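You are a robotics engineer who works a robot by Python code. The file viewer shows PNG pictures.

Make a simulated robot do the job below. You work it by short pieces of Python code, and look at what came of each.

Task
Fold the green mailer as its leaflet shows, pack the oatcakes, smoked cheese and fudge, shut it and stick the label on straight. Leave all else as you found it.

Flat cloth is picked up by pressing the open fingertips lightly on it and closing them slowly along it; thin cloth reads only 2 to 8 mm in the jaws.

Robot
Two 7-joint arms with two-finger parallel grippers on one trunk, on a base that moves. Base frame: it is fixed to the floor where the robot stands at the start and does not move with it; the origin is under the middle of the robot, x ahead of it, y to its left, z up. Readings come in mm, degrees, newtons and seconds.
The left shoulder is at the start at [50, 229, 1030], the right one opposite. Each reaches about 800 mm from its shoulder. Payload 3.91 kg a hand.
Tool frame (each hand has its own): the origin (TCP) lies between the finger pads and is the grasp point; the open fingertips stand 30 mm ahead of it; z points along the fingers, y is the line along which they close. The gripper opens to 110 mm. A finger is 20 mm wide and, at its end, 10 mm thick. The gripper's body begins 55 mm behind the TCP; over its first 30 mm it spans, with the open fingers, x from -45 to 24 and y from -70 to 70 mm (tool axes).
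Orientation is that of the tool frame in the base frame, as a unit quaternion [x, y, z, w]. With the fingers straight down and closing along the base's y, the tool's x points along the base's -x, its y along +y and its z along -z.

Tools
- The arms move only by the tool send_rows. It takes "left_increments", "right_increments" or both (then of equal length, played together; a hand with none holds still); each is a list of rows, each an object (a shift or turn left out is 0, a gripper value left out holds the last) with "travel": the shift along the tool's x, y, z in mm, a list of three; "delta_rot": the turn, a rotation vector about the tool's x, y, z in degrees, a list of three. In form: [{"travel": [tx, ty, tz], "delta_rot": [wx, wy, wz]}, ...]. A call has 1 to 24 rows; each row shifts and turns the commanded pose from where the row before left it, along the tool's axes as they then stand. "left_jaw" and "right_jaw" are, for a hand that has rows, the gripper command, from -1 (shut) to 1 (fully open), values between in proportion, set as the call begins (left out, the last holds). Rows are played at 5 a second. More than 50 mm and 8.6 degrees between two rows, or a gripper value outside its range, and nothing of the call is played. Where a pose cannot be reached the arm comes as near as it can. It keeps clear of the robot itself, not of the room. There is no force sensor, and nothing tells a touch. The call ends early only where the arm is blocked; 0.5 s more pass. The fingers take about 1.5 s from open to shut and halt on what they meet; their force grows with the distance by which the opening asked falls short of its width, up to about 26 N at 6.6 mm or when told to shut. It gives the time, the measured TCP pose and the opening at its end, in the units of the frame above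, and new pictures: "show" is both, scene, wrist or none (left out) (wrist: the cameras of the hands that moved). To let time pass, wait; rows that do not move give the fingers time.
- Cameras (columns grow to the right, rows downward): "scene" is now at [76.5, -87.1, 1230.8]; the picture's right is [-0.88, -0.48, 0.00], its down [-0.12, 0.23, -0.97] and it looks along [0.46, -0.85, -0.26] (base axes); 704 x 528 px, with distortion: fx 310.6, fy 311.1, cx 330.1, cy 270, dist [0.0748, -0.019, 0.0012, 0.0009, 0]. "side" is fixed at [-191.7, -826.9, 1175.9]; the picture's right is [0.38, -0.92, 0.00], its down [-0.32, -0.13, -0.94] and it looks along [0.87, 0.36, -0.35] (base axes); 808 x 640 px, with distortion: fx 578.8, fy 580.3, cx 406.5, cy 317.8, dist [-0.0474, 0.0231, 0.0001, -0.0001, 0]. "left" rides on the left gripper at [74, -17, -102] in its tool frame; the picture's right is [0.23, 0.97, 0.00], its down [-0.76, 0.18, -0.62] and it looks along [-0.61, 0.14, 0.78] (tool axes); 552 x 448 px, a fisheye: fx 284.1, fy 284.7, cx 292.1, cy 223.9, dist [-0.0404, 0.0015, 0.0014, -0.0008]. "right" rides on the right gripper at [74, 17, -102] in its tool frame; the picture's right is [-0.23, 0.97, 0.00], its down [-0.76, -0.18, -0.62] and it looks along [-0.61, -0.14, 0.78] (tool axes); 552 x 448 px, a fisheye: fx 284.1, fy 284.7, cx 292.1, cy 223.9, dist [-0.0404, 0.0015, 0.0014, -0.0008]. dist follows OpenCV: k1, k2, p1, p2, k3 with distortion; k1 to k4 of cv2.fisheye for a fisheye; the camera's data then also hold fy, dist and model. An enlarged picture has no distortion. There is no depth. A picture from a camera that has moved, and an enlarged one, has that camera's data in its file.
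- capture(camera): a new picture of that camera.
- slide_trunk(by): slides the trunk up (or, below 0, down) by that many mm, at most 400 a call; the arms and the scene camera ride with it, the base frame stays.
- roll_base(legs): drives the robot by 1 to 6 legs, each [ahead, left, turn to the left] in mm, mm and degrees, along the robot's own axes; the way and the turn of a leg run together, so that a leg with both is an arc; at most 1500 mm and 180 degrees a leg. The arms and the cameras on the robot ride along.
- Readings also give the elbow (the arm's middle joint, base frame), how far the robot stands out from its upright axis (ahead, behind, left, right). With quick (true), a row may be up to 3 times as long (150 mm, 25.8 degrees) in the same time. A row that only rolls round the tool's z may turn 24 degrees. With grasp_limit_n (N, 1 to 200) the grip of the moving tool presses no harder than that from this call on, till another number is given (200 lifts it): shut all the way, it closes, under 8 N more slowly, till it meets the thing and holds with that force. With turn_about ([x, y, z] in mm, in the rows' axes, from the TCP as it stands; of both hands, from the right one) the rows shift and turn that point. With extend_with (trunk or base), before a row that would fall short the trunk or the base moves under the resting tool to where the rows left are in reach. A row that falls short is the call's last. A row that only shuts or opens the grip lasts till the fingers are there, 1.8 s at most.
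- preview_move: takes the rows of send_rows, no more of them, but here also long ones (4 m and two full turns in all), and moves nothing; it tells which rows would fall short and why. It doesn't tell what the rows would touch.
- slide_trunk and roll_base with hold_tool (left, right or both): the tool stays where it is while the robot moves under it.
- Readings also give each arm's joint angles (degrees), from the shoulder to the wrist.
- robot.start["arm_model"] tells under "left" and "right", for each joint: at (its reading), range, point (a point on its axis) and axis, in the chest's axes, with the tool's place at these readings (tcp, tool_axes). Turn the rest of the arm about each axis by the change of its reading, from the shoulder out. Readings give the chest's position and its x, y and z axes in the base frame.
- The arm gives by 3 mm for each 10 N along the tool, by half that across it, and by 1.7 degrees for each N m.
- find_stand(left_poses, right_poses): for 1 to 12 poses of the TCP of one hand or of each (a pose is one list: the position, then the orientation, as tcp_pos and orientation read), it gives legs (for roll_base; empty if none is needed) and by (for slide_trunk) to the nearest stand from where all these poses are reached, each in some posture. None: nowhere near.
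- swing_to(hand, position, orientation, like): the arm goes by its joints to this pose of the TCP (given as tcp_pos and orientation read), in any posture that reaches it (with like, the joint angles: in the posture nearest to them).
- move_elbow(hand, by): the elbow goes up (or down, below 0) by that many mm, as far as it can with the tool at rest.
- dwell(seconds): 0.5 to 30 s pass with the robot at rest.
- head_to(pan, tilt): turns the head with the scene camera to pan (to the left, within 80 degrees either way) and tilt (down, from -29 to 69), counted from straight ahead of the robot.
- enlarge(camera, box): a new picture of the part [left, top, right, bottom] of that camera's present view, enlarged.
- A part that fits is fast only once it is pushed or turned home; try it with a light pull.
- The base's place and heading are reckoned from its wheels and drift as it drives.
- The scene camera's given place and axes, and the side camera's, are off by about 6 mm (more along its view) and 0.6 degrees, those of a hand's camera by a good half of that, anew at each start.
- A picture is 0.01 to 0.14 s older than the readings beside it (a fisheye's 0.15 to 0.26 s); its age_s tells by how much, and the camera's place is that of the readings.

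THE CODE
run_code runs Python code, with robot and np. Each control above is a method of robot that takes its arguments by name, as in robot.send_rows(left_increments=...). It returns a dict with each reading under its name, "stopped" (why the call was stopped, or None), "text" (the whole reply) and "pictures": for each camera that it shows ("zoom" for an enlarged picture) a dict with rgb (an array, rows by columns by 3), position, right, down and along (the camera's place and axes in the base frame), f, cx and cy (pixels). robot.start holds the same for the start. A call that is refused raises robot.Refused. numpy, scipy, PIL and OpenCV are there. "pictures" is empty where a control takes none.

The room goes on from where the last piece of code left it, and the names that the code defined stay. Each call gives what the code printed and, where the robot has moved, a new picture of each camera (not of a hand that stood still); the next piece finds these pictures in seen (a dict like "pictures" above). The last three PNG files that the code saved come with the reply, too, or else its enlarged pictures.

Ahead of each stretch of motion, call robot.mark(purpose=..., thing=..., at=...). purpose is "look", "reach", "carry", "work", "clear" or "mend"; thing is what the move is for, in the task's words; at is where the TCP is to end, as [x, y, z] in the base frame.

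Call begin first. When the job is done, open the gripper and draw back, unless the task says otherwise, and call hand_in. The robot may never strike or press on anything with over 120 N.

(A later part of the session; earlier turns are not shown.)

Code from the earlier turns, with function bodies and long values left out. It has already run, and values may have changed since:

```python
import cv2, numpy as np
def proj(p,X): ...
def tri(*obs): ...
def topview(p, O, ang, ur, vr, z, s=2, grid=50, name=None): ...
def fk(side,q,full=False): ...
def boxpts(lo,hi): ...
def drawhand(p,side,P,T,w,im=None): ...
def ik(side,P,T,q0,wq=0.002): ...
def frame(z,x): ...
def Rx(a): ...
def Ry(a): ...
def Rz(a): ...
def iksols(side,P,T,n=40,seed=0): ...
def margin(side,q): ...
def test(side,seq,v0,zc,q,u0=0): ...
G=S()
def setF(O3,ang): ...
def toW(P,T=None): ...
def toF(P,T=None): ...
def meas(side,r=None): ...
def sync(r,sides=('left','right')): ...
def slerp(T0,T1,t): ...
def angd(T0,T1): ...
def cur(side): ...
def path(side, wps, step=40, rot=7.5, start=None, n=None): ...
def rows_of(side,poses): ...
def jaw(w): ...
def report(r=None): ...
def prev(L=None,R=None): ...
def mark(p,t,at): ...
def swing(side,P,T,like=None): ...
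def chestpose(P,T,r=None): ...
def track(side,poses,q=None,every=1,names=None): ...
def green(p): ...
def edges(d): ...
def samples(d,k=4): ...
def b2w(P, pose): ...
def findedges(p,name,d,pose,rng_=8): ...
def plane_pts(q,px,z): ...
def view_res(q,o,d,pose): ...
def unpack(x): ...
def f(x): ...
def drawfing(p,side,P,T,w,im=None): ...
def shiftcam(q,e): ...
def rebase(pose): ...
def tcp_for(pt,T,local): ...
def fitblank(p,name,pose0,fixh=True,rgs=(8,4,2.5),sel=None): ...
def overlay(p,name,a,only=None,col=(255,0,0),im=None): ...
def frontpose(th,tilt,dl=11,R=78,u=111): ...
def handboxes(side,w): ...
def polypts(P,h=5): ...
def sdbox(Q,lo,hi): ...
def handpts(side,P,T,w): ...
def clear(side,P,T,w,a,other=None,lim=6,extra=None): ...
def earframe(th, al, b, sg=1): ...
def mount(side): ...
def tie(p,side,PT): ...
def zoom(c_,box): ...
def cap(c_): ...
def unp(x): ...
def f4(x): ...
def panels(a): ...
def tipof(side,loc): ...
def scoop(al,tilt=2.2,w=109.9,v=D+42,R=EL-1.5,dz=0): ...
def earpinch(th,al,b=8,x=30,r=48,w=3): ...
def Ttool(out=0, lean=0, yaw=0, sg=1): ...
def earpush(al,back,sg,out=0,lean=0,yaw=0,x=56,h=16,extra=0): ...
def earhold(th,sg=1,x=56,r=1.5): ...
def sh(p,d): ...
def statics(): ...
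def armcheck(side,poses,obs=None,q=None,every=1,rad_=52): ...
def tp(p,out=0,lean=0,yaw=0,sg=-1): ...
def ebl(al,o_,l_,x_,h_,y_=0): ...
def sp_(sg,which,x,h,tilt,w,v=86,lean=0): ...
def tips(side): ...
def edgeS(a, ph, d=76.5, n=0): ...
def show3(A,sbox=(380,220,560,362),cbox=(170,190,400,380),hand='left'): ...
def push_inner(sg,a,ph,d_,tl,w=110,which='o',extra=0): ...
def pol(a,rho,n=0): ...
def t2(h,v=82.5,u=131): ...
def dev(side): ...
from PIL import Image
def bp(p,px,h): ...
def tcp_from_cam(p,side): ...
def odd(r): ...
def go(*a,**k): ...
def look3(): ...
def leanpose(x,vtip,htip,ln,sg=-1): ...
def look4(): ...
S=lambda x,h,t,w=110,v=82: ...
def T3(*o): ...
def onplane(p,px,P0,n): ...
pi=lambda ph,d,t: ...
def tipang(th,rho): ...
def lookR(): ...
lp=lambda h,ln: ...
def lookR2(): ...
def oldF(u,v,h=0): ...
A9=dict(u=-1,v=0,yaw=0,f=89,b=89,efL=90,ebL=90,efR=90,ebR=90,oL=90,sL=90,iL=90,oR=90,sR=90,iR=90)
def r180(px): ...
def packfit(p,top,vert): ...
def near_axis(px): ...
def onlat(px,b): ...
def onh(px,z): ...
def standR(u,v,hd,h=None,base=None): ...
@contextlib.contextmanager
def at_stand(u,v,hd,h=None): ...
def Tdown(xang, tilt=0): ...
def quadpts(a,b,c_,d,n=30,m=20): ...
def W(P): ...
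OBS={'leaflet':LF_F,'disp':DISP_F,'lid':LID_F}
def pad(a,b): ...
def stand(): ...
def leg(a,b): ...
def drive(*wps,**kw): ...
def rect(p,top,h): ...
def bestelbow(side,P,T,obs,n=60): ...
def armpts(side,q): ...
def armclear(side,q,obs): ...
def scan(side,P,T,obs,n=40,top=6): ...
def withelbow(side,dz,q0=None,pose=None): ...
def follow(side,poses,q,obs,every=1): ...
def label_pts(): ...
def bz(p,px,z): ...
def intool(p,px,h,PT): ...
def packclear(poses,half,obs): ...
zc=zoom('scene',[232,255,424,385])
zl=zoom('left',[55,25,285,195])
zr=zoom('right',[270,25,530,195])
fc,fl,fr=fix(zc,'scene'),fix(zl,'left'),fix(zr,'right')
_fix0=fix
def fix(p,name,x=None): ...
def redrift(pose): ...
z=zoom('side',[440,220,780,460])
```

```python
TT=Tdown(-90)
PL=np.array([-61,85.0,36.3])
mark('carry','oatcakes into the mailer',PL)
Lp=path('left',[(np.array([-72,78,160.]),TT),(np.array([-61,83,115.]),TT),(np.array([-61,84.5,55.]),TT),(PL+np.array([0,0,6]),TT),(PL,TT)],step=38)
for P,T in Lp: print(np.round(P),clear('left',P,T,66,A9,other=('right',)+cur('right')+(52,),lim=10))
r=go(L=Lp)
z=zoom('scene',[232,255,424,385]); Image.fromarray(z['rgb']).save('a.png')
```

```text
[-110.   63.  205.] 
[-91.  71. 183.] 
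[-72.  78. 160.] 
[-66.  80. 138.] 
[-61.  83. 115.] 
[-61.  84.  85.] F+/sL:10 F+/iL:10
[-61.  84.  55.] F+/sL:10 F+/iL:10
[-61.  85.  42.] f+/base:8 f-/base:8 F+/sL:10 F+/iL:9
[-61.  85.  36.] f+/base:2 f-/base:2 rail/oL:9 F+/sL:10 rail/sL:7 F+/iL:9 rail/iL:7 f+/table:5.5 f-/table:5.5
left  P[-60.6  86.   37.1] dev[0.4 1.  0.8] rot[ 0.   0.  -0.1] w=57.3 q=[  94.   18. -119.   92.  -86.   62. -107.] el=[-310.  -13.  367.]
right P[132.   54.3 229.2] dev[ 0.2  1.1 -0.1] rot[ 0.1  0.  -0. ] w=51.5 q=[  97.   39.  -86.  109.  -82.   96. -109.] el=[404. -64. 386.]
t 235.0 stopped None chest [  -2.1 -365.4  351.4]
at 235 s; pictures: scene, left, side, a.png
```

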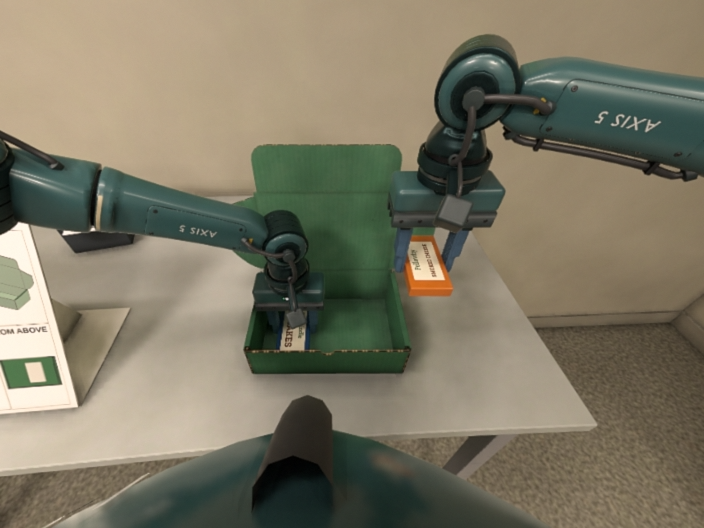

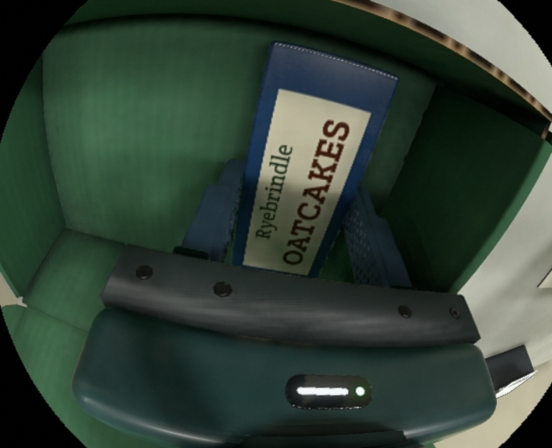

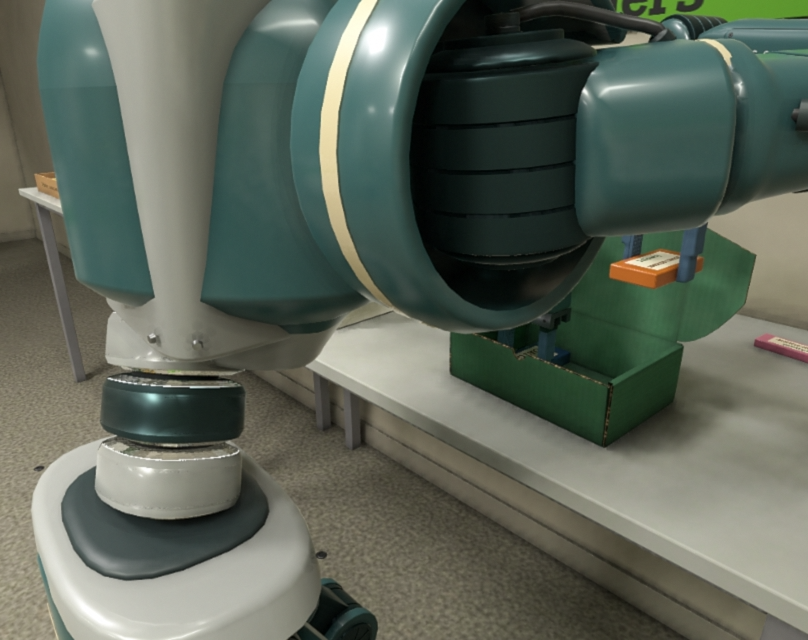

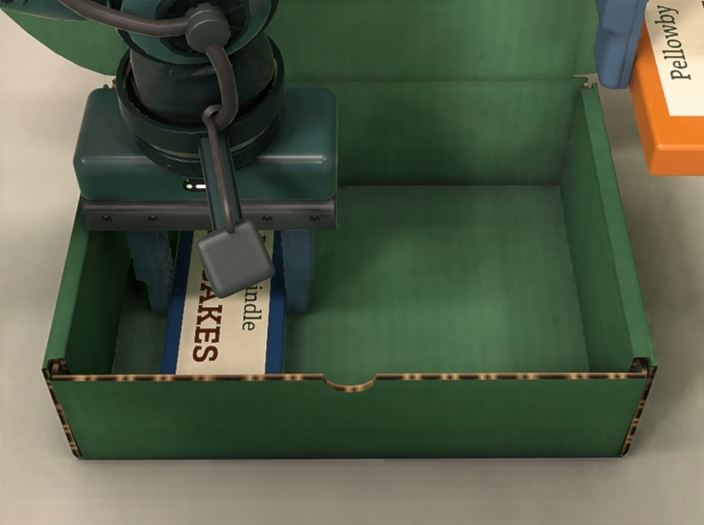

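```python
PR=np.array([11,96,34.2])
mark('carry','smoked cheese into the mailer (left hand lets go of the oatcakes)',PR)
Lp=[(PL+np.array([0,0,-0.6]),TT),(PL+np.array([0,0,2]),TT)]+path('left',[(np.array([-61,84,75.]),TT),(np.array([-66,80,130.]),TT),(np.array([-110,68,165.]),TT),(np.array([-175,52,178.]),TT)],step=42,start=(PL+np.array([0,0,2]),TT))
Rp=[cur('right')]*5+path('right',[(np.array([70,75,180.]),TT),(np.array([16,92,135.]),TT),(PR+np.array([0,0,45]),TT),(PR+np.array([0,0,7]),TT),(PR,TT)],step=40)
Lp,Rp=pad(Lp,Rp)
for (P,T),(P2,T2) in zip(Lp,Rp): print(np.round(P),clear('left',P,T,66,A9,other=('right',P2,T2,52),lim=12),'|',np.round(P2),clear('right',P2,T2,60,A9,lim=10))
r=go(L=Lp,R=Rp,lw=66)
z=zoom('scene',[232,255,424,385]); Image.fromarray(z['rgb']).save('a.png')
```

```text
[-61.  85.  36.] f+/base:2 f-/base:2 rail/oL:9 F+/sL:10 rail/sL:7 F+/iL:9 rail/iL:7 f+/table:4.9 f-/table:4.9 | [132.  53. 229.] 
[-61.  85.  38.] f+/base:4 f-/base:4 rail/oL:11 F+/sL:10 rail/sL:9 F+/iL:9 rail/iL:9 f+/table:7.5 f-/table:7.5 | [132.  53. 229.] 
[-61.  84.  75.] F+/sL:10 F+/iL:10 | [132.  53. 229.] 
[-64.  82. 102.] f+/sL:11 f+/iL:11 | [132.  53. 229.] 
[-66.  80. 130.]  | [132.  53. 229.] 
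[-88.  74. 148.]  | [111.  60. 213.] 
[-110.   68.  165.]  | [ 91.  68. 196.] 
[-142.   60.  172.]  | [ 70.  75. 180.] 
[-175.   52.  178.]  | [ 43.  84. 158.] 
[-175.   52.  178.]  | [ 16.  92. 135.] 
[-175.   52.  178.]  | [ 14.  94. 107.] 
[-175.   52.  178.]  | [11. 96. 79.] 
[-175.   52.  178.]  | [11. 96. 41.] f+/base:7 f-/base:7
[-175.   52.  178.]  | [11. 96. 34.] f+/base:0 f-/base:0 f+/table:3.4 f-/table:3.4
left  P[-175.2   51.   177.9] dev[-0.2 -1.  -0.1] rot[0.1 0.  0. ] w=66.2 q=[ 114.   43. -116.  113.  -77.   75. -116.] el=[-429.  -92.  442.]
right P[ 9.4 97.6 34.9] dev[-1.6  1.6  0.7] rot[0.2 0.1 0. ] w=51.5 q=[  79.   14.  -98.   83. -100.   78. -109.] el=[282. -16. 290.]
t 238.4 stopped None chest [  -2.2 -365.7  351.8]
at 238 s; pictures: scene, right, left, side, a.png
```

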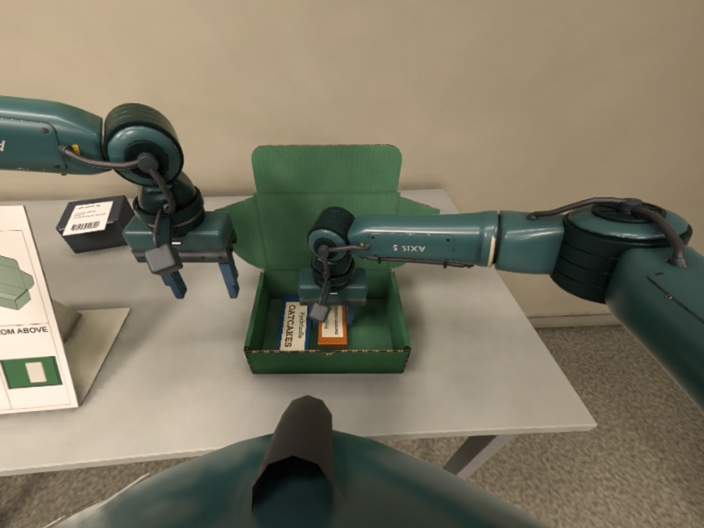

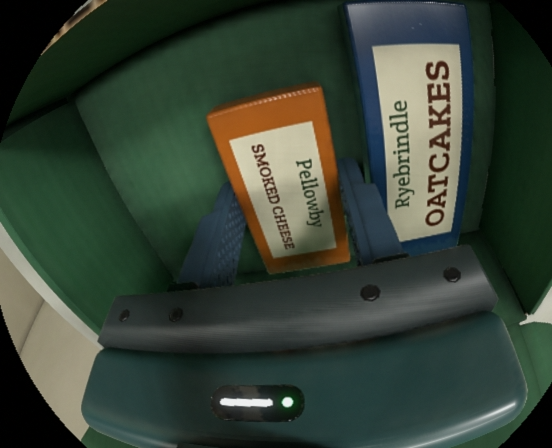

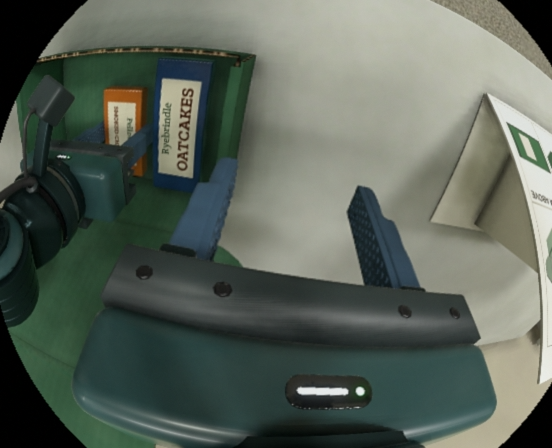

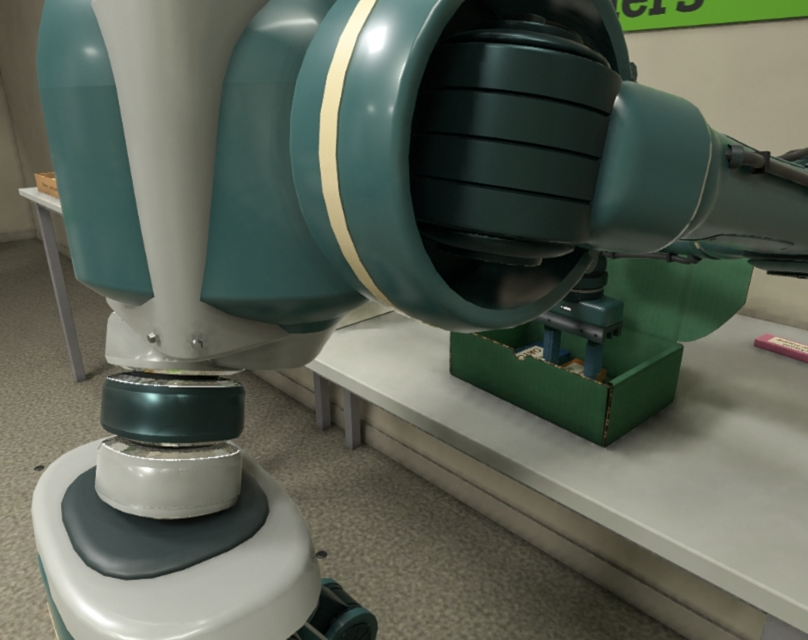

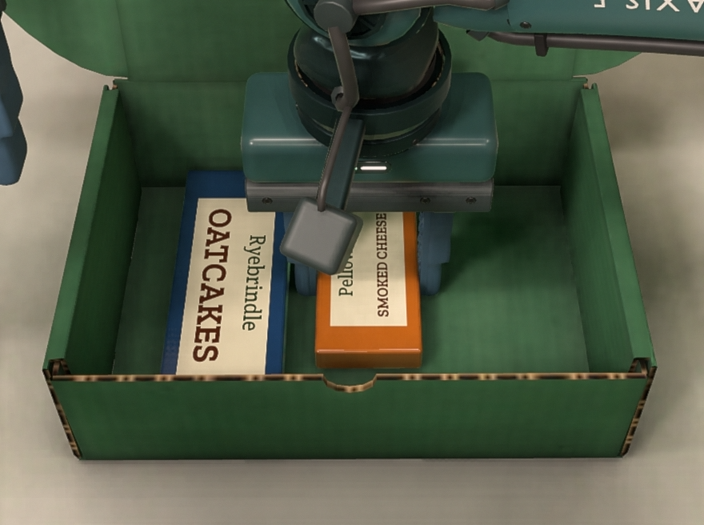

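```python
def rel2(st,P,T):
    h=np.radians(st[2]); Rm=np.array([[np.cos(h),-np.sin(h),0],[np.sin(h),np.cos(h),0],[0,0,1]]); return Rm.T@(P-np.array([st[0],st[1],0])),Rm.T@T
def abs2(st,p,t):
    h=np.radians(st[2]); Rm=np.array([[np.cos(h),-np.sin(h),0],[np.sin(h),np.cos(h),0],[0,0,1]]); return Rm@p+np.array([st[0],st[1],0]),Rm@t
S5=stand(); PF=np.array([187,458,31.]); TF=Tdown(174.8)
for S4 in [(90,-297,50),(110,-297,42)]:
    hov=abs2(S5,*rel2(S4,PF+np.array([0,-8,90]),TF)); print(S4,np.round(hov[0]),np.round(np.degrees(np.arctan2(hov[1][1,0],hov[1][0,0]))))
    Rp=[(PR+np.array([0,0,1]),TT)]+path('right',[(np.array([11,95,80.]),TT),(np.array([25,90,135.]),TT),(np.array([110,75,160.]),Tdown(-102)),(np.array([400,70,150.]),Tdown(-160)),hov],step=48,rot=8.4,start=(PR+np.array([0,0,1]),TT))
    print(len(Rp)); q=follow('right',Rp,np.array(G.last['right_joint angles']),OBS,every=5)
    ql=np.array(G.last['left_joint angles'])
    for f in (0.3,0.6,0.8,1.0):
        st=tuple(np.array(S5)+(np.array(S4)-np.array(S5))*f)
        with at_stand(*st): print(f,armclear('right',q,OBS),np.round(abs2(st,*rel2(S5,*hov))[0]),'left',armclear('left',ql,OBS),np.round(abs2(st,*rel2(S5,*cur('left')))[0]))
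    with at_stand(*S4): follow('right',[(PF+np.array([0,0,h]),TF) for h in (45,0)],q,OBS)
```

```text
(90, -297, 50) [631.  37. 121.] 125.0
22
0 [11. 96. 35.] err 0.0 [  79.   14.  -98.   83. -100.   78. -109.] [282. -17. 289.] {'leaflet': 344, 'disp': 506, 'lid': 17}
5 [110.  75. 160.] err 0.0 [ 90.  34. -91. 104. -90.  90. -98.] [384. -49. 352.] {'leaflet': 452, 'disp': 641, 'lid': 48}
10 [317.  71. 153.] err 0.0 [ 90.  65. -91. 106. -91.  89. -85.] [ 499. -167.  350.] {'leaflet': 656, 'disp': 820, 'lid': 147}
15 [477.  59. 140.] err 0.0 [ 88.  79. -92.  92. -90.  87. -71.] [ 527. -237.  349.] {'leaflet': 675, 'disp': 938, 'lid': 275}
20 [605.  41. 124.] err 0.0 [ 86.  81. -93.  70. -88.  84. -54.] [ 530. -248.  346.] {'leaflet': 675, 'disp': 938, 'lid': 394}
21 [631.  37. 121.] err 0.0 [ 86.  80. -93.  64. -88.  83. -51.] [ 529. -244.  345.] {'leaflet': 675, 'disp': 938, 'lid': 418}
0.3 ({'leaflet': 647, 'disp': 895, 'lid': 304}, array([505., -93., 345.])) [532. 209. 121.] left ({'leaflet': 141, 'disp': 441, 'lid': 167}, array([-458., -196.,  441.])) [-249.   15.  178.]
0.6 ({'leaflet': 615, 'disp': 845, 'lid': 220}, array([452.,  44., 345.])) [399. 343. 121.] left ({'leaflet': 150, 'disp': 466, 'lid': 235}, array([-452., -306.,  441.])) [-305.  -48.  178.]
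0.8 ({'leaflet': 592, 'disp': 750, 'lid': 174}, array([400., 122., 345.])) [297. 408. 121.] left ({'leaflet': 185, 'disp': 500, 'lid': 286}, array([-429., -380.,  441.])) [-329. -100.  178.]
1.0 ({'leaflet': 567, 'disp': 652, 'lid': 118}, array([339., 187., 345.])) [187. 450. 121.] left ({'leaflet': 232, 'disp': 546, 'lid': 338}, array([-390., -452.,  441.])) [-341. -159.  178.]
0 [187. 458.  76.] err 0.0 [ 80.  75. -94.  56. -84.  77. -54.] [318. 196. 333.] {'leaflet': 567, 'disp': 639, 'lid': 100}
1 [187. 458.  31.] err 0.0 [ 74.  72. -96.  52. -81.  70. -56.] [305. 199. 318.] {'leaflet': 567, 'disp': 628, 'lid': 84}
(110, -297, 42) [553. 135. 121.] 133.0
22
0 [11. 96. 35.] err 0.0 [  79.   14.  -98.   83. -100.   78. -109.] [282. -17. 289.] {'leaflet': 344, 'disp': 506, 'lid': 17}
5 [110.  75. 160.] err 0.0 [ 90.  34. -91. 104. -90.  90. -98.] [384. -49. 352.] {'leaflet': 452, 'disp': 641, 'lid': 48}
10 [317.  71. 153.] err 0.0 [ 90.  65. -91. 106. -91.  89. -85.] [ 499. -167.  350.] {'leaflet': 656, 'disp': 820, 'lid': 147}
15 [451.  92. 140.] err 0.0 [ 88.  72. -92.  88. -90.  87. -71.] [ 515. -201.  348.] {'leaflet': 675, 'disp': 933, 'lid': 242}
20 [536. 128. 124.] err 0.0 [ 86.  65. -92.  62. -89.  85. -53.] [ 500. -169.  342.] {'leaflet': 675, 'disp': 938, 'lid': 311}
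21 [553. 135. 121.] err 0.0 [ 86.  63. -92.  55. -88.  84. -50.] [ 494. -158.  340.] {'leaflet': 675, 'disp': 938, 'lid': 326}
0.3 ({'leaflet': 660, 'disp': 908, 'lid': 250}, array([468., -38., 339.])) [464. 266. 121.] left ({'leaflet': 152, 'disp': 444, 'lid': 146}, array([-446., -176.,  441.])) [-228.   26.  178.]
0.6 ({'leaflet': 643, 'disp': 802, 'lid': 193}, array([425.,  72., 339.])) [354. 368. 121.] left ({'leaflet': 148, 'disp': 457, 'lid': 200}, array([-437., -264.,  441.])) [-269.  -19.  178.]
0.8 ({'leaflet': 630, 'disp': 727, 'lid': 160}, array([386., 134., 339.])) [273. 417. 121.] left ({'leaflet': 165, 'disp': 479, 'lid': 235}, array([-417., -324.,  441.])) [-287.  -57.  178.]
1.0 ({'leaflet': 616, 'disp': 651, 'lid': 125}, array([340., 187., 339.])) [187. 450. 121.] left ({'leaflet': 195, 'disp': 509, 'lid': 274}, array([-387., -383.,  441.])) [-297. -100.  178.]
0 [187. 458.  76.] err 0.0 [ 80.  58. -92.  46. -87.  79. -55.] [317. 192. 321.] {'leaflet': 613, 'disp': 639, 'lid': 95}
1 [187. 458.  31.] err 0.0 [ 75.  55. -92.  41. -85.  74. -57.] [303. 192. 301.] {'leaflet': 609, 'disp': 628, 'lid': 73}
at 238 s; pictures: none, as the robot has not moved
```

```python
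S4=(105,-297,45)
mark('reach','fudge (right hand lets go of the cheese)',PF)
hov=abs2(S5,*rel2(S4,PF+np.array([0,-8,90]),TF))
st0=(PR+np.array([0,0,1]),TT)
Rp=[st0]+path('right',[(np.array([11,95,80.]),TT),(np.array([25,90,135.]),TT),(np.array([110,75,160.]),Tdown(-102)),(np.array([400,80,150.]),Tdown(-165)),hov],step=48,rot=8.4,start=st0)
print(len(Rp)); 
r=go(R=Rp,rw=58)
z=zoom('scene',[232,255,424,385]); Image.fromarray(z['rgb']).save('a.png')
if not r['stopped']: r=drive(S4)
```

```text
22
left  P[-175.3   51.5  177.7] dev[-0.3 -0.5 -0.3] rot[0. 0. 0.] w=66.2 q=[ 114.   43. -116.  113.  -77.   75. -116.] el=[-427.  -93.  442.]
right P[580.7 103.6 121.8] dev[-1.6  1.9  0.8] rot[ 0.   0.2 -0. ] w=58.5 q=[ 86.  69. -93.  59. -88.  84. -50.] el=[ 508. -186.  342.]
t 243.6 stopped None chest [  -2.3 -365.3  351. ]
legs [[23.3, -131.8, 45.1]]
left  P[-304.4 -114.2  177.8] dev[0. 0. 0.] rot[0. 0. 0.] w=66.2 q=[ 114.   43. -116.  113.  -77.   75. -116.] el=[-390. -393.  443.]
right P[207.2 445.8 121. ] dev[0. 0. 0.] rot[0. 0. 0.] w=58.5 q=[ 86.  69. -93.  59. -88.  84. -50.] el=[355. 185. 343.]
t 246.2 stopped None chest [ 106.3 -295.4  350.8]
stand [ 111.1 -294.4   43.4]
at 246 s; pictures: scene, right, left, side, a.png
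```

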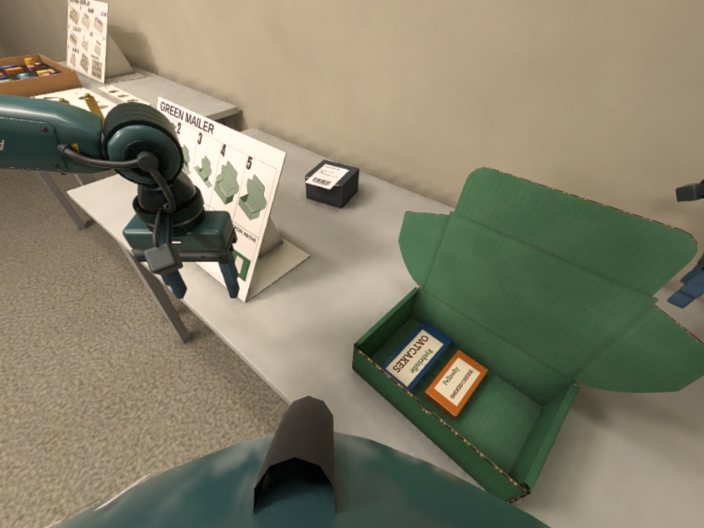

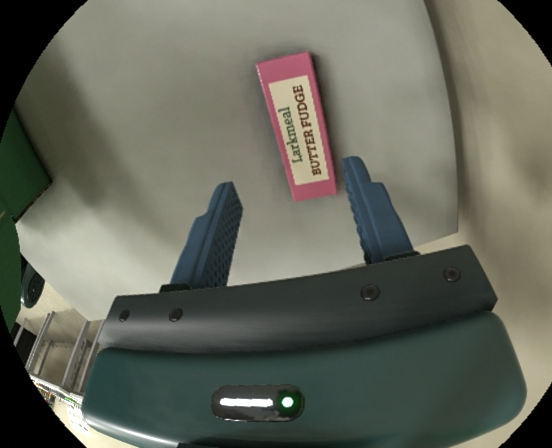

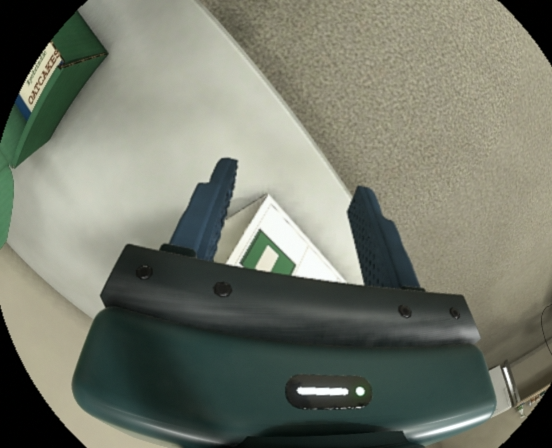

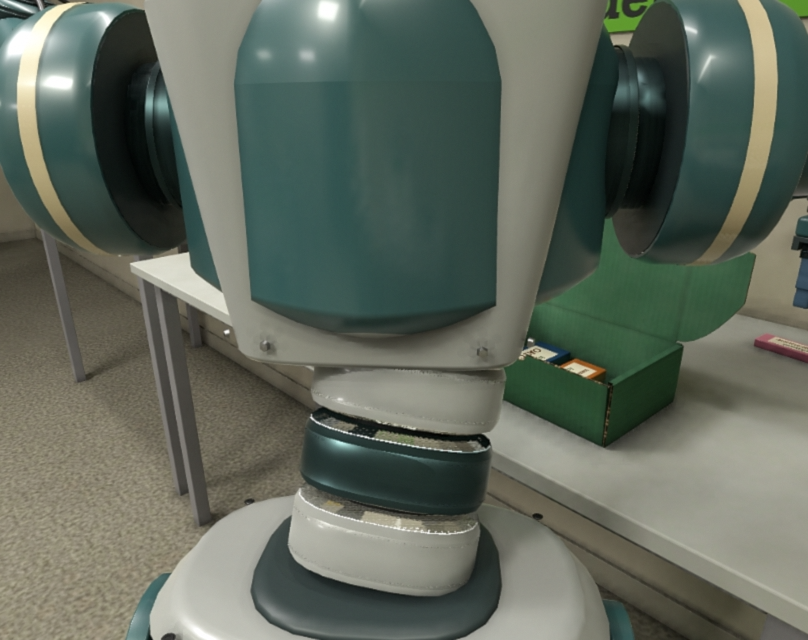

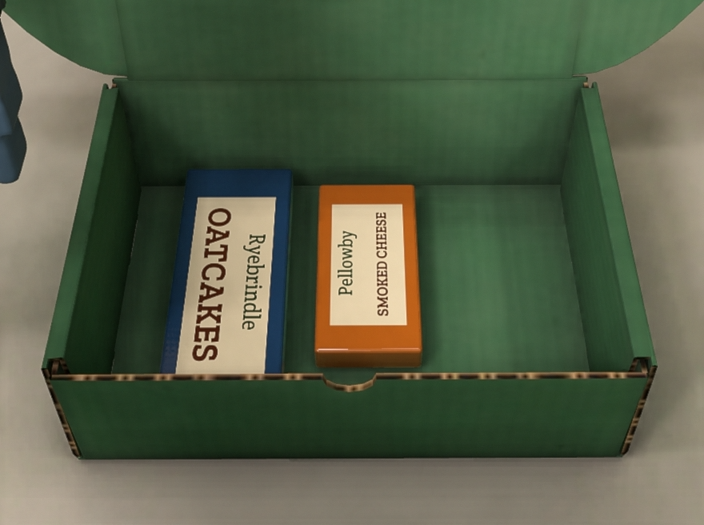

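```python
pr=fix(cap('right'),'right')
CF=rect(pr,[(255,65),(311,56),(336,194),(294,200)],13)
ang=np.degrees(np.arctan2(*(CF[0]+CF[1]-CF[2]-CF[3])[1::-1])); print(ang)
PF=np.array([CF[:,0].mean(),CF[:,1].mean(),31.2]); TF=Tdown(ang)
Rp=path('right',[(PF+np.array([2,-1,45]),TF),(PF+np.array([0,0,16]),TF),(PF+np.array([0,0,4]),TF),(PF,TF)],step=30)
follow('right',Rp,np.array(G.last['right_joint angles']),OBS,every=2)
r=go(R=Rp,rw=62)
z=zoom('right',[190,60,400,290]); Image.fromarray(z['rgb']).save('a.png')
```

```text
[[146.4, 440.9], [153.9, 480.5], [273.1, 464.3], [266.7, 427.4]] sides [np.float64(40.3), np.float64(120.3), np.float64(37.5), np.float64(121.1)] centre [210.03 453.27  13.  ] dirs [np.float64(79.3), np.float64(-7.7), np.float64(-99.8), np.float64(173.6)]
172.93093366727342
0 [210. 449.  99.] err 0.0 [ 84.  68. -93.  57. -87.  81. -51.] [351. 188. 335.] {'leaflet': 604, 'disp': 666, 'lid': 127}
2 [210. 453.  47.] err 0.0 [ 77.  65. -94.  51. -84.  74. -53.] [335. 191. 316.] {'leaflet': 604, 'disp': 653, 'lid': 108}
4 [210. 453.  31.] err 0.0 [ 75.  64. -94.  50. -83.  72. -54.] [330. 192. 309.] {'leaflet': 604, 'disp': 650, 'lid': 100}
left  P[-304.5 -114.3  177.6] dev[-0.1 -0.  -0.2] rot[-0.1 -0.1  0. ] w=66.2 q=[ 114.   43. -116.  113.  -77.   75. -116.] el=[-390. -393.  443.]
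right P[210.1 453.3  30.8] dev[ 0.1 -0.  -0.4] rot[ 0.   0.  -0.1] w=62.3 q=[ 75.  64. -93.  50. -84.  73. -54.] el=[333. 193. 307.]
t 248.0 stopped None chest [ 106.3 -295.2  350.8]
at 248 s; pictures: scene, right, side, a.png
```

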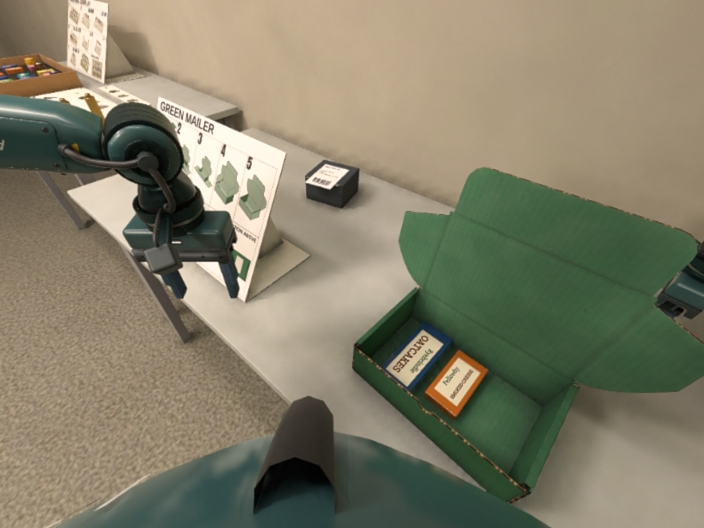

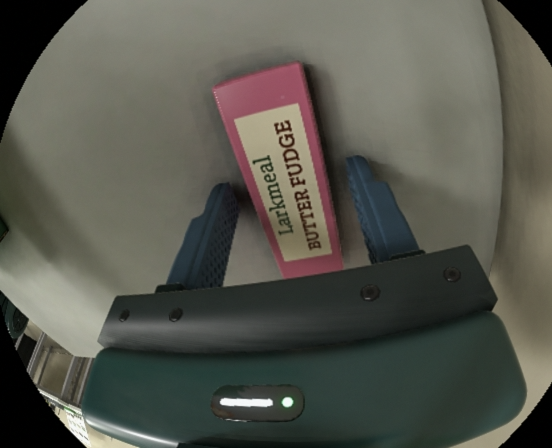

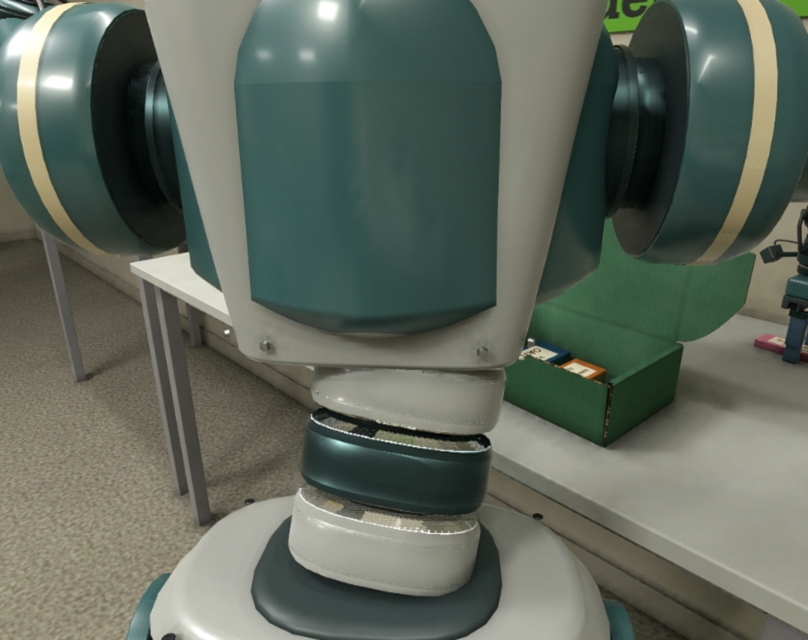

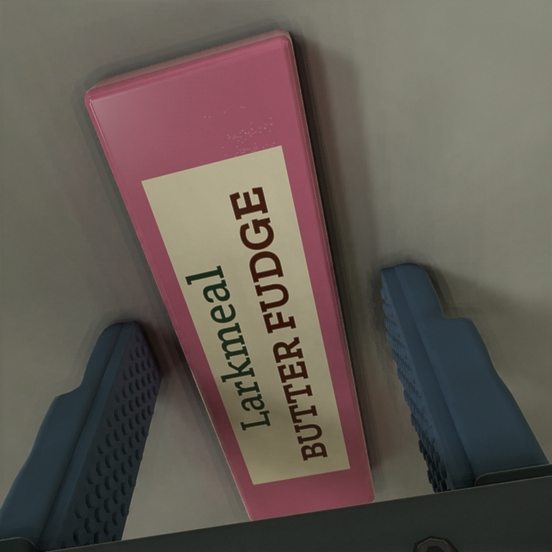

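```python
r=go(R=[(PF+np.array([0,0,0.4]),TF)],rw=0)
GR=toF(*meas('right'))
mark('carry','fudge to the mailer',[72,95,35])
r=go(R=[(PF+np.array([0,-d,h]),TF) for d,h in ((0,6),(0,22),(4,55),(12,90),(22,115))])
pr=fix(cap('right'),'right')
if r['right_gripper_width']>30 and not r['stopped']:
    r=drive((0,-392,0))
```

```text
left  P[-304.5 -114.3  177.7] dev[-0.1 -0.  -0.1] rot[-0.1 -0.1  0. ] w=66.2 q=[ 114.   43. -116.  113.  -77.   75. -116.] el=[-390. -393.  443.]
right P[210.4 453.2  30.8] dev[ 0.3 -0.1 -0.8] rot[ 0.   0.  -0.1] w=39.3 q=[ 75.  64. -93.  50. -84.  73. -54.] el=[333. 193. 307.]
t 248.8 stopped None chest [ 106.4 -295.1  350.8]
left  P[-304.5 -114.1  177.6] dev[-0.   0.1 -0.2] rot[-0.1 -0.1  0. ] w=66.2 q=[ 114.   43. -116.  113.  -77.   75. -116.] el=[-390. -393.  443.]
right P[211.9 431.4 146.9] dev[1.8 0.2 0.7] rot[ 0.2  0.  -0.1] w=39.2 q=[ 88.  73. -90.  66. -90.  88. -46.] el=[374. 178. 346.]
t 250.3 stopped None chest [ 106.3 -295.1  350.8]
legs [[-50.9, 142.9, -43.4]]
left  P[-195.4   15.1  177.5] dev[0. 0. 0.] rot[0. 0. 0.] w=66.2 q=[ 114.   43. -116.  113.  -77.   75. -116.] el=[-441. -137.  441.]
right P[553.   83.4 146.4] dev[0. 0. 0.] rot[0. 0. 0.] w=39.2 q=[ 88.  73. -90.  66. -90.  88. -46.] el=[ 508. -213.  347.]
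t 252.8 stopped None chest [  -5.2 -392.8  351.6]
stand [  -7.5 -395.3    2.1]
at 253 s; pictures: scene, right, left, side
```

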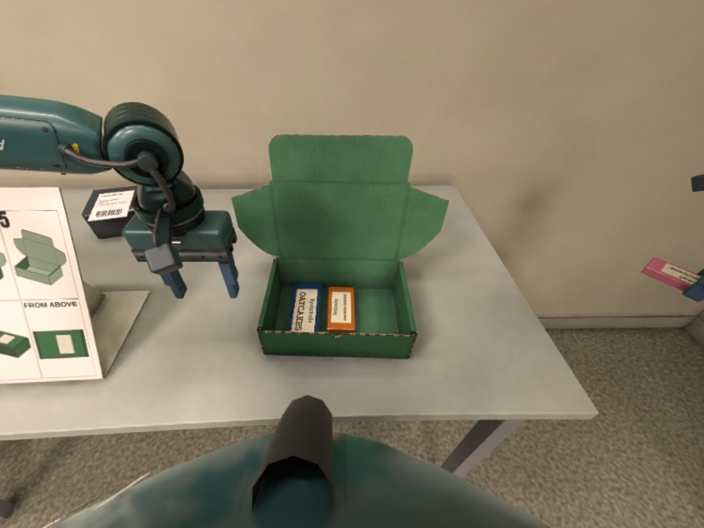

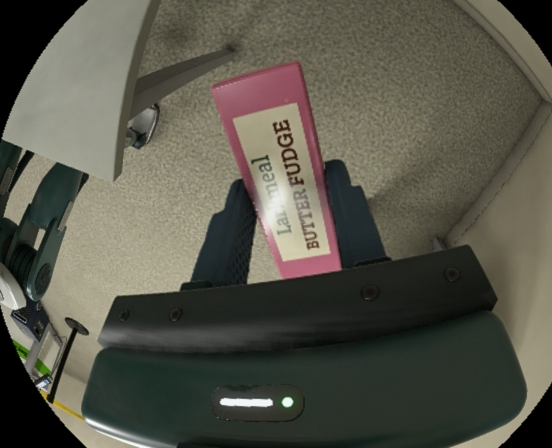

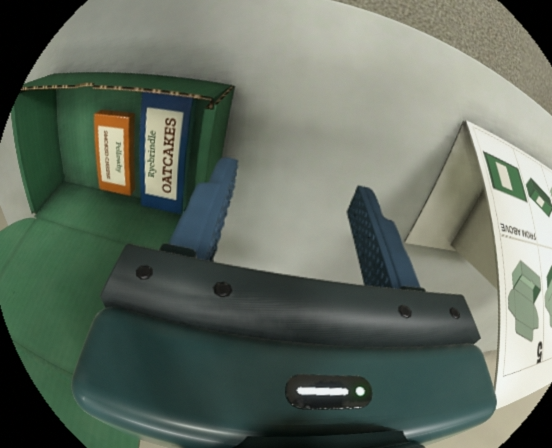

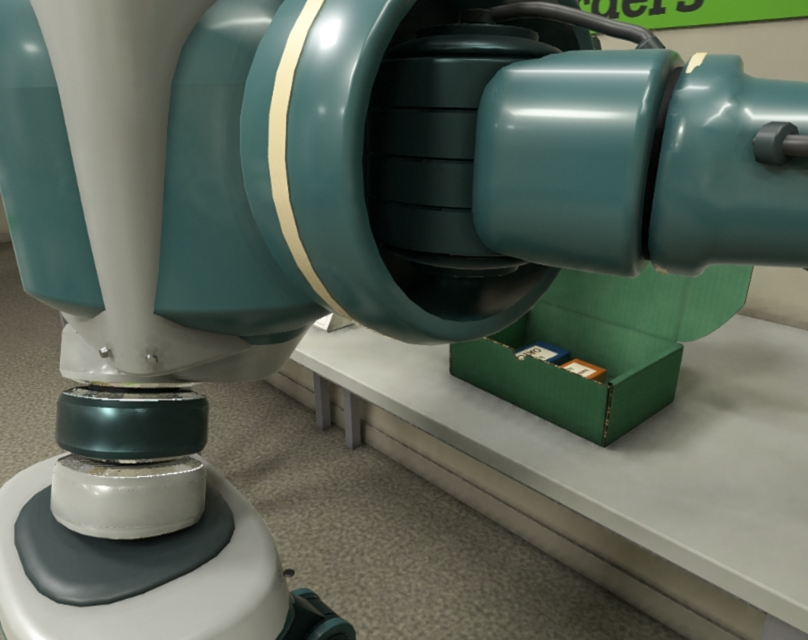

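```python
zc=zoom('scene',[245,245,430,370]); Image.fromarray(zc['rgb']).save('a.png')
zc2=zoom('scene',[222,125,460,280]); Image.fromarray(zc2['rgb']).save('b.png')
overlay(zc2,'scene',A9).save('c.png')
```

```text
at 253 s; pictures: a.png, b.png, c.png
```

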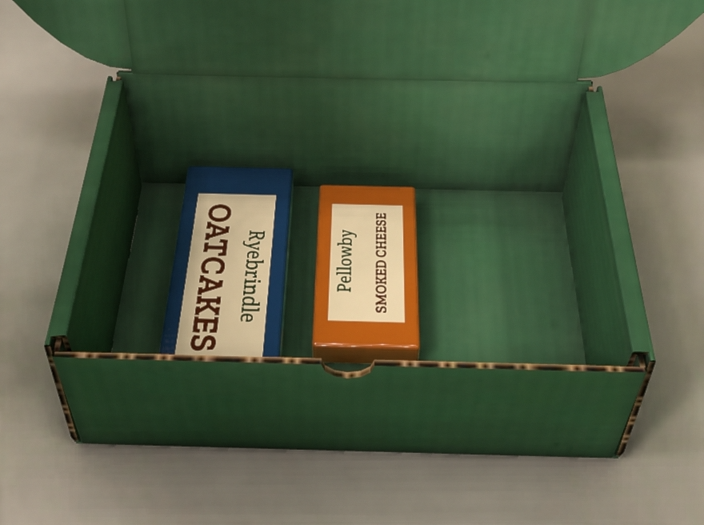

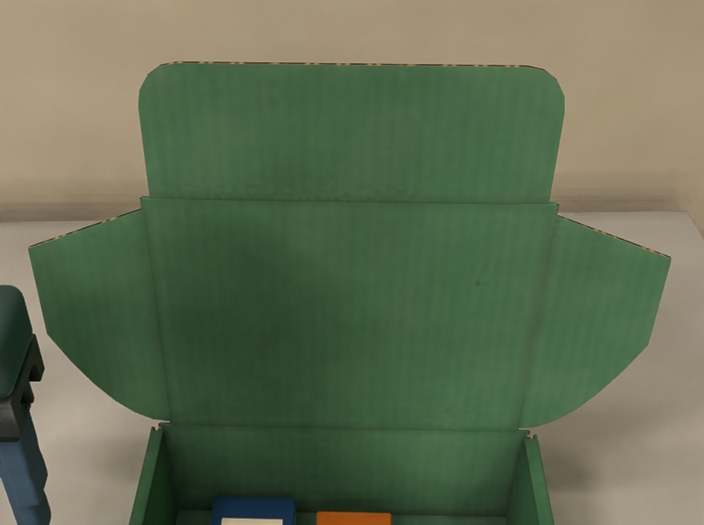

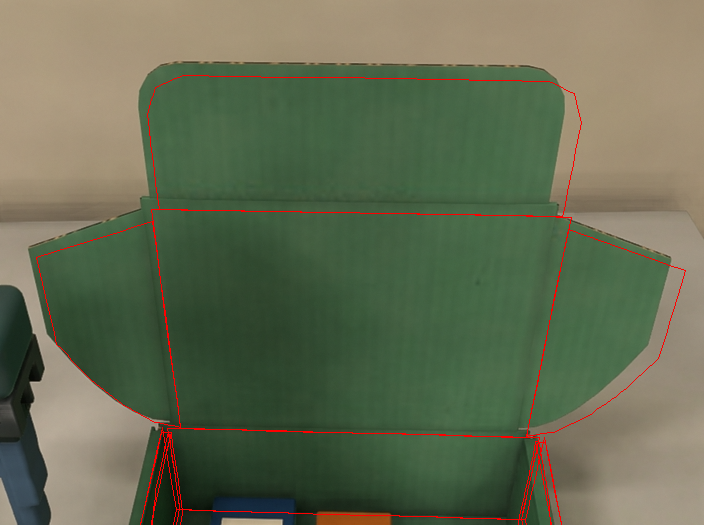

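```python
from scipy.optimize import least_squares
TRAY={'flBL':(-118.3,162.2,3.8),'flBR':(117.2,162.2,3.8),'fbL':(-125.7,0.4,1.5),'fbR':(125.8,0.5,1.5),'stFL':(-126.5,-1.2,81.5),'stFR':(126.9,0.1,81.5),'stBL':(-126.9,165.1,81.5),'stBR':(126.8,164.9,81.5)}
def fittray(p,obs):
    M=np.array([TRAY[k] for k in obs]); Q=np.array([bp(p,obs[k],TRAY[k][2]) for k in obs])
    def f(x):
        a=np.radians(x[2]); Rm=np.array([[np.cos(a),-np.sin(a)],[np.sin(a),np.cos(a)]]); return (M[:,:2]@Rm.T+x[:2]-Q[:,:2]).ravel()
    s_=least_squares(f,[0,0,0]); print(np.round(s_.x,2),'res',np.round(s_.fun,1)); return s_.x
fc=fix(zc,'scene')
x=fittray(fc,{'flBL':(141,182),'flBR':(563,192),'fbL':(77,442),'fbR':(619,458),'stFL':(45,346),'stFR':(655,362),'stBL':(108,77),'stBR':(603,88)})
redrift(x); print(stand())
overlay(zc2,'scene',A9).save('c.png')
z=zoom('side',[440,220,780,460]); overlay(z,'side',A9).save('b.png')
```

```text
[-5.08  2.25  0.23] res [ 0.1  0.1 -0.1 -0.3 -0.3 -0.3 -0.2 -0.2  0.3 -0.4  0.1  0.4  0.4  0.5
 -0.2  0.2]
(np.float64(-4.032663426628909), np.float64(-397.4941189515789), np.float64(1.8251017593794856))
at 253 s; pictures: c.png, b.png
```

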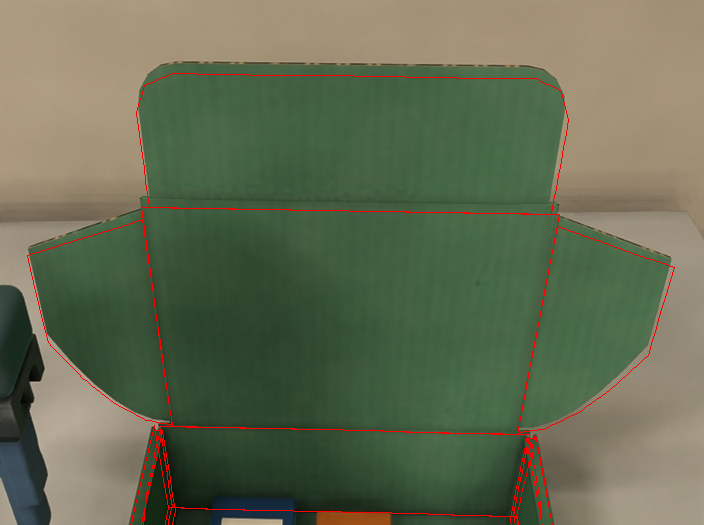

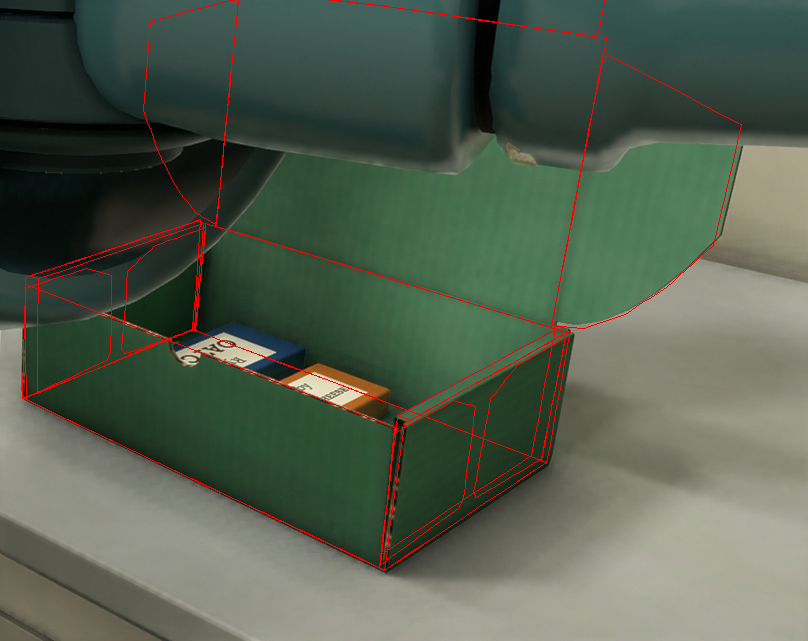

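```python
import inspect
print(A9)
print(cur('right'), cur('left'))
```

```text
{'u': 0, 'v': 0, 'yaw': 0, 'f': 87.4, 'b': 88, 'efL': 90, 'ebL': 90, 'efR': 90, 'ebR': 90, 'oL': 90, 'sL': 90, 'iL': 90, 'oR': 90, 'sR': 90, 'iR': 90}
(array([558.41,  78.9 , 146.4 ]), array([[-0.66,  0.75,  0.  ],
       [ 0.75,  0.66,  0.  ],
       [ 0.  ,  0.  , -1.  ]])) (array([-190.24,   13.65,  177.5 ]), array([[ 0.03, -1.  ,  0.  ],
       [-1.  , -0.03,  0.  ],
       [ 0.  ,  0.  , -1.  ]]))
at 253 s; pictures: none, as the robot has not moved
```

```python
p=cap('scene'); overlay(p,'scene',A9).resize((1408,1056)).save('a.png')
print(G.last['text'])
```

```text
time: 252.8
left_tcp_pos: [576.7, -535.2, 975.9]
left_orientation: [0.207, 0.978, 0.0, 0.0]
left_gripper_width: 66.2
left_joint angles: [114.1, 43.0, -116.2, 112.9, -77.1, 75.1, -115.7]
left_elbow: [547.5, -247.9, 1239.2]
right_tcp_pos: [309.3, -1237.5, 944.8]
right_orientation: [0.991, 0.133, 0.0, 0.0]
right_gripper_width: 39.2
right_joint angles: [87.6, 72.9, -89.6, 66.1, -89.9, 88.0, -46.1]
right_elbow: [63.0, -1067.1, 1145.6]
trunk travel left (down, up): [-370.0, 133.0]
robot x, y, heading: [125.5, -523.7, -24.0]
stands out: [549.0, 295.0, 496.0, 634.0]
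chest position: [126.7, -526.9, 1150.0]
chest axes: [[0.9144, -0.4048, -0.0002], [0.4048, 0.9144, 0.0003], [0.0001, -0.0003, 1.0]]
head pan, tilt: [0.0, 45.0]
at 253 s; pictures: a.png
```

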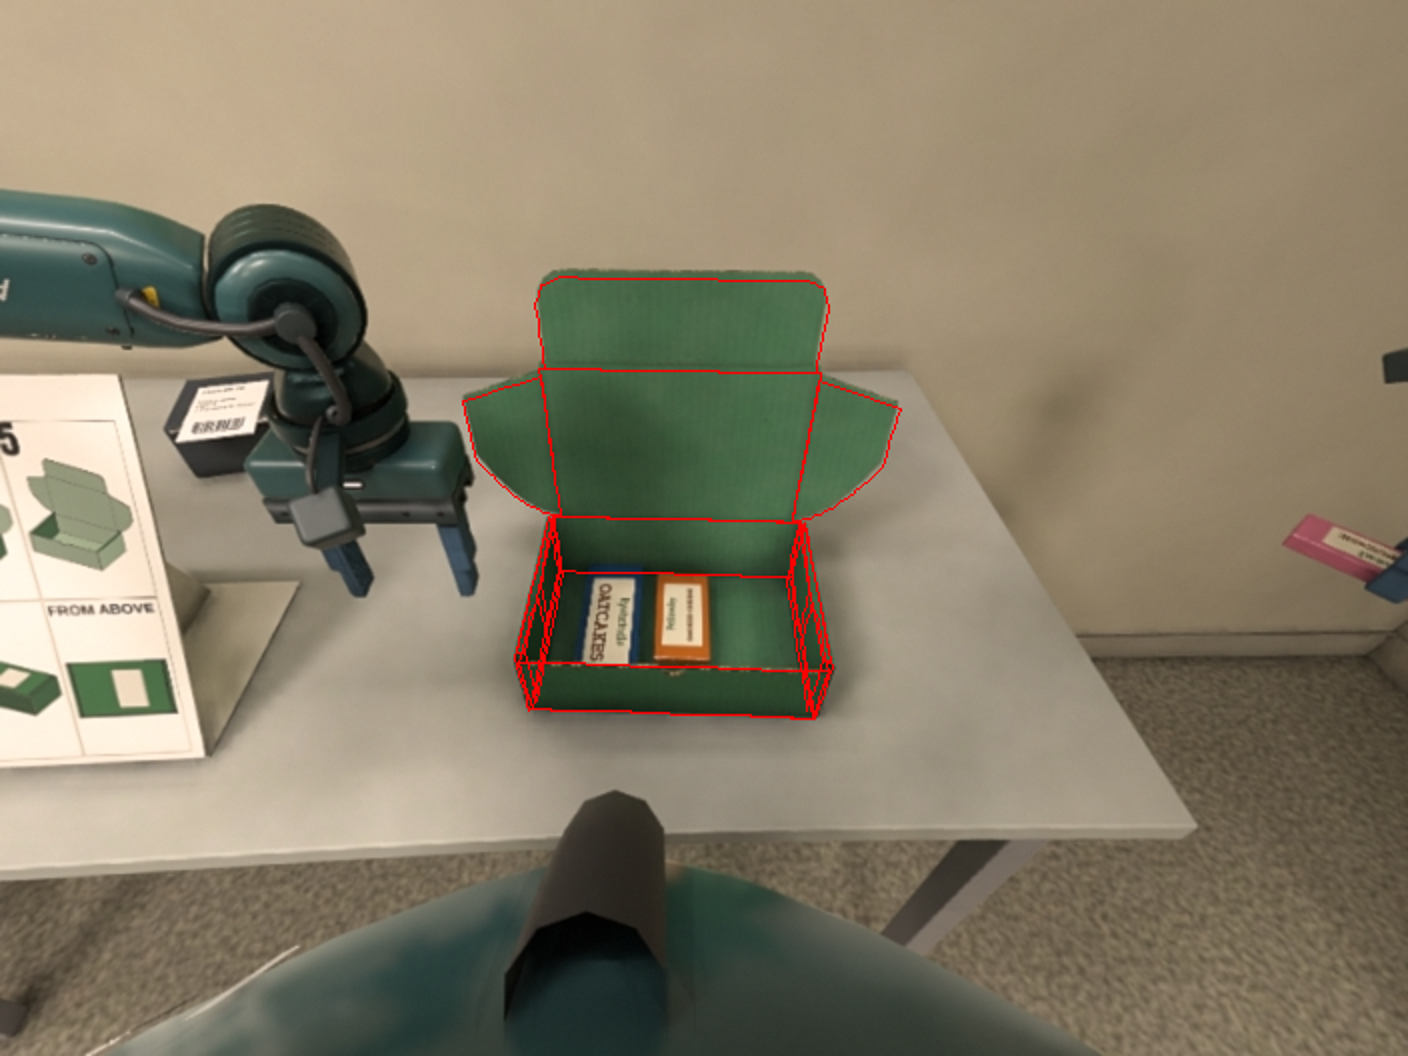

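```python
wp=[((400,72,150),Tdown(165)),((200,66,155),Tdown(235)),((95,80,150),Tdown(268)),((74,90,120),TT),((73,92,60),TT)]
R=path('right',wp,step=45,rot=8.2)
print(len(R))
for i,(P,T) in enumerate(R): print(i,P.round(),clear('right',P,T,40,A9,other=('left',*cur('left'),66),lim=12))
obs={k:polypts(v) for k,v in panels(A9).items() if k[0]!='M' and k!='base'}
print(packclear(R,(62,20,6),obs))
prev(R=R)
q=follow('right',R,np.array(G.last['right_joint angles']),{'lid':np.vstack([obs['lid'],obs['tuck'],obs['dR']])},3)
```

```text
22
0 [527.  78. 147.] 
1 [495.  76. 148.] 
2 [463.  75. 149.] 
3 [432.  73. 149.] 
4 [400.  72. 150.] 
5 [378.  71. 151.] 
6 [356.  71. 151.] 
7 [333.  70. 152.] 
8 [311.  69. 152.] 
9 [289.  69. 153.] 
10 [267.  68. 153.] 
11 [244.  67. 154.] 
12 [222.  67. 154.] 
13 [200.  66. 155.] 
14 [179.  69. 154.] 
15 [158.  72. 153.] 
16 [137.  74. 152.] 
17 [116.  77. 151.] 
18 [ 95.  80. 150.] 
19 [ 74.  90. 120.] 
20 [74. 91. 90.] 
21 [73. 92. 60.] F-/sR:11 F-/iR:10
[291, 260, 231, 204, 174, 153, 136, 124, 117, 106, 88, 71, 57, 47, 38, 32, 29, 27, 26, 15, 13, 11]
every row is in reach
0 [527.  78. 147.] err 0.0 [ 88.  74. -90.  73. -90.  88. -46.] [ 514. -223.  347.] {'lid': 324}
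3 [432.  73. 149.] err 0.0 [ 88.  73. -90.  90. -91.  88. -49.] [ 512. -216.  347.] {'lid': 243}
6 [356.  71. 151.] err 0.0 [ 88.  68. -90.  99. -91.  89. -58.] [ 500. -193.  347.] {'lid': 185}
9 [289.  69. 153.] err 0.0 [ 88.  61. -90. 103. -91.  89. -70.] [ 482. -162.  347.] {'lid': 145}
12 [222.  67. 154.] err 0.0 [ 89.  53. -90. 105. -91.  90. -83.] [ 453. -126.  347.] {'lid': 110}
15 [158.  72. 153.] err 0.0 [ 89.  43. -90. 102. -91.  89. -97.] [412. -89. 346.] {'lid': 68}
18 [ 95.  80. 150.] err 0.0 [  89.   32.  -90.   96.  -91.   89. -112.] [362. -58. 344.] {'lid': 45}
21 [73. 92. 60.] err 0.0 [  80.   26.  -95.   88.  -98.   81. -115.] [333. -50. 302.] {'lid': 26}
at 253 s; pictures: scene, side
```

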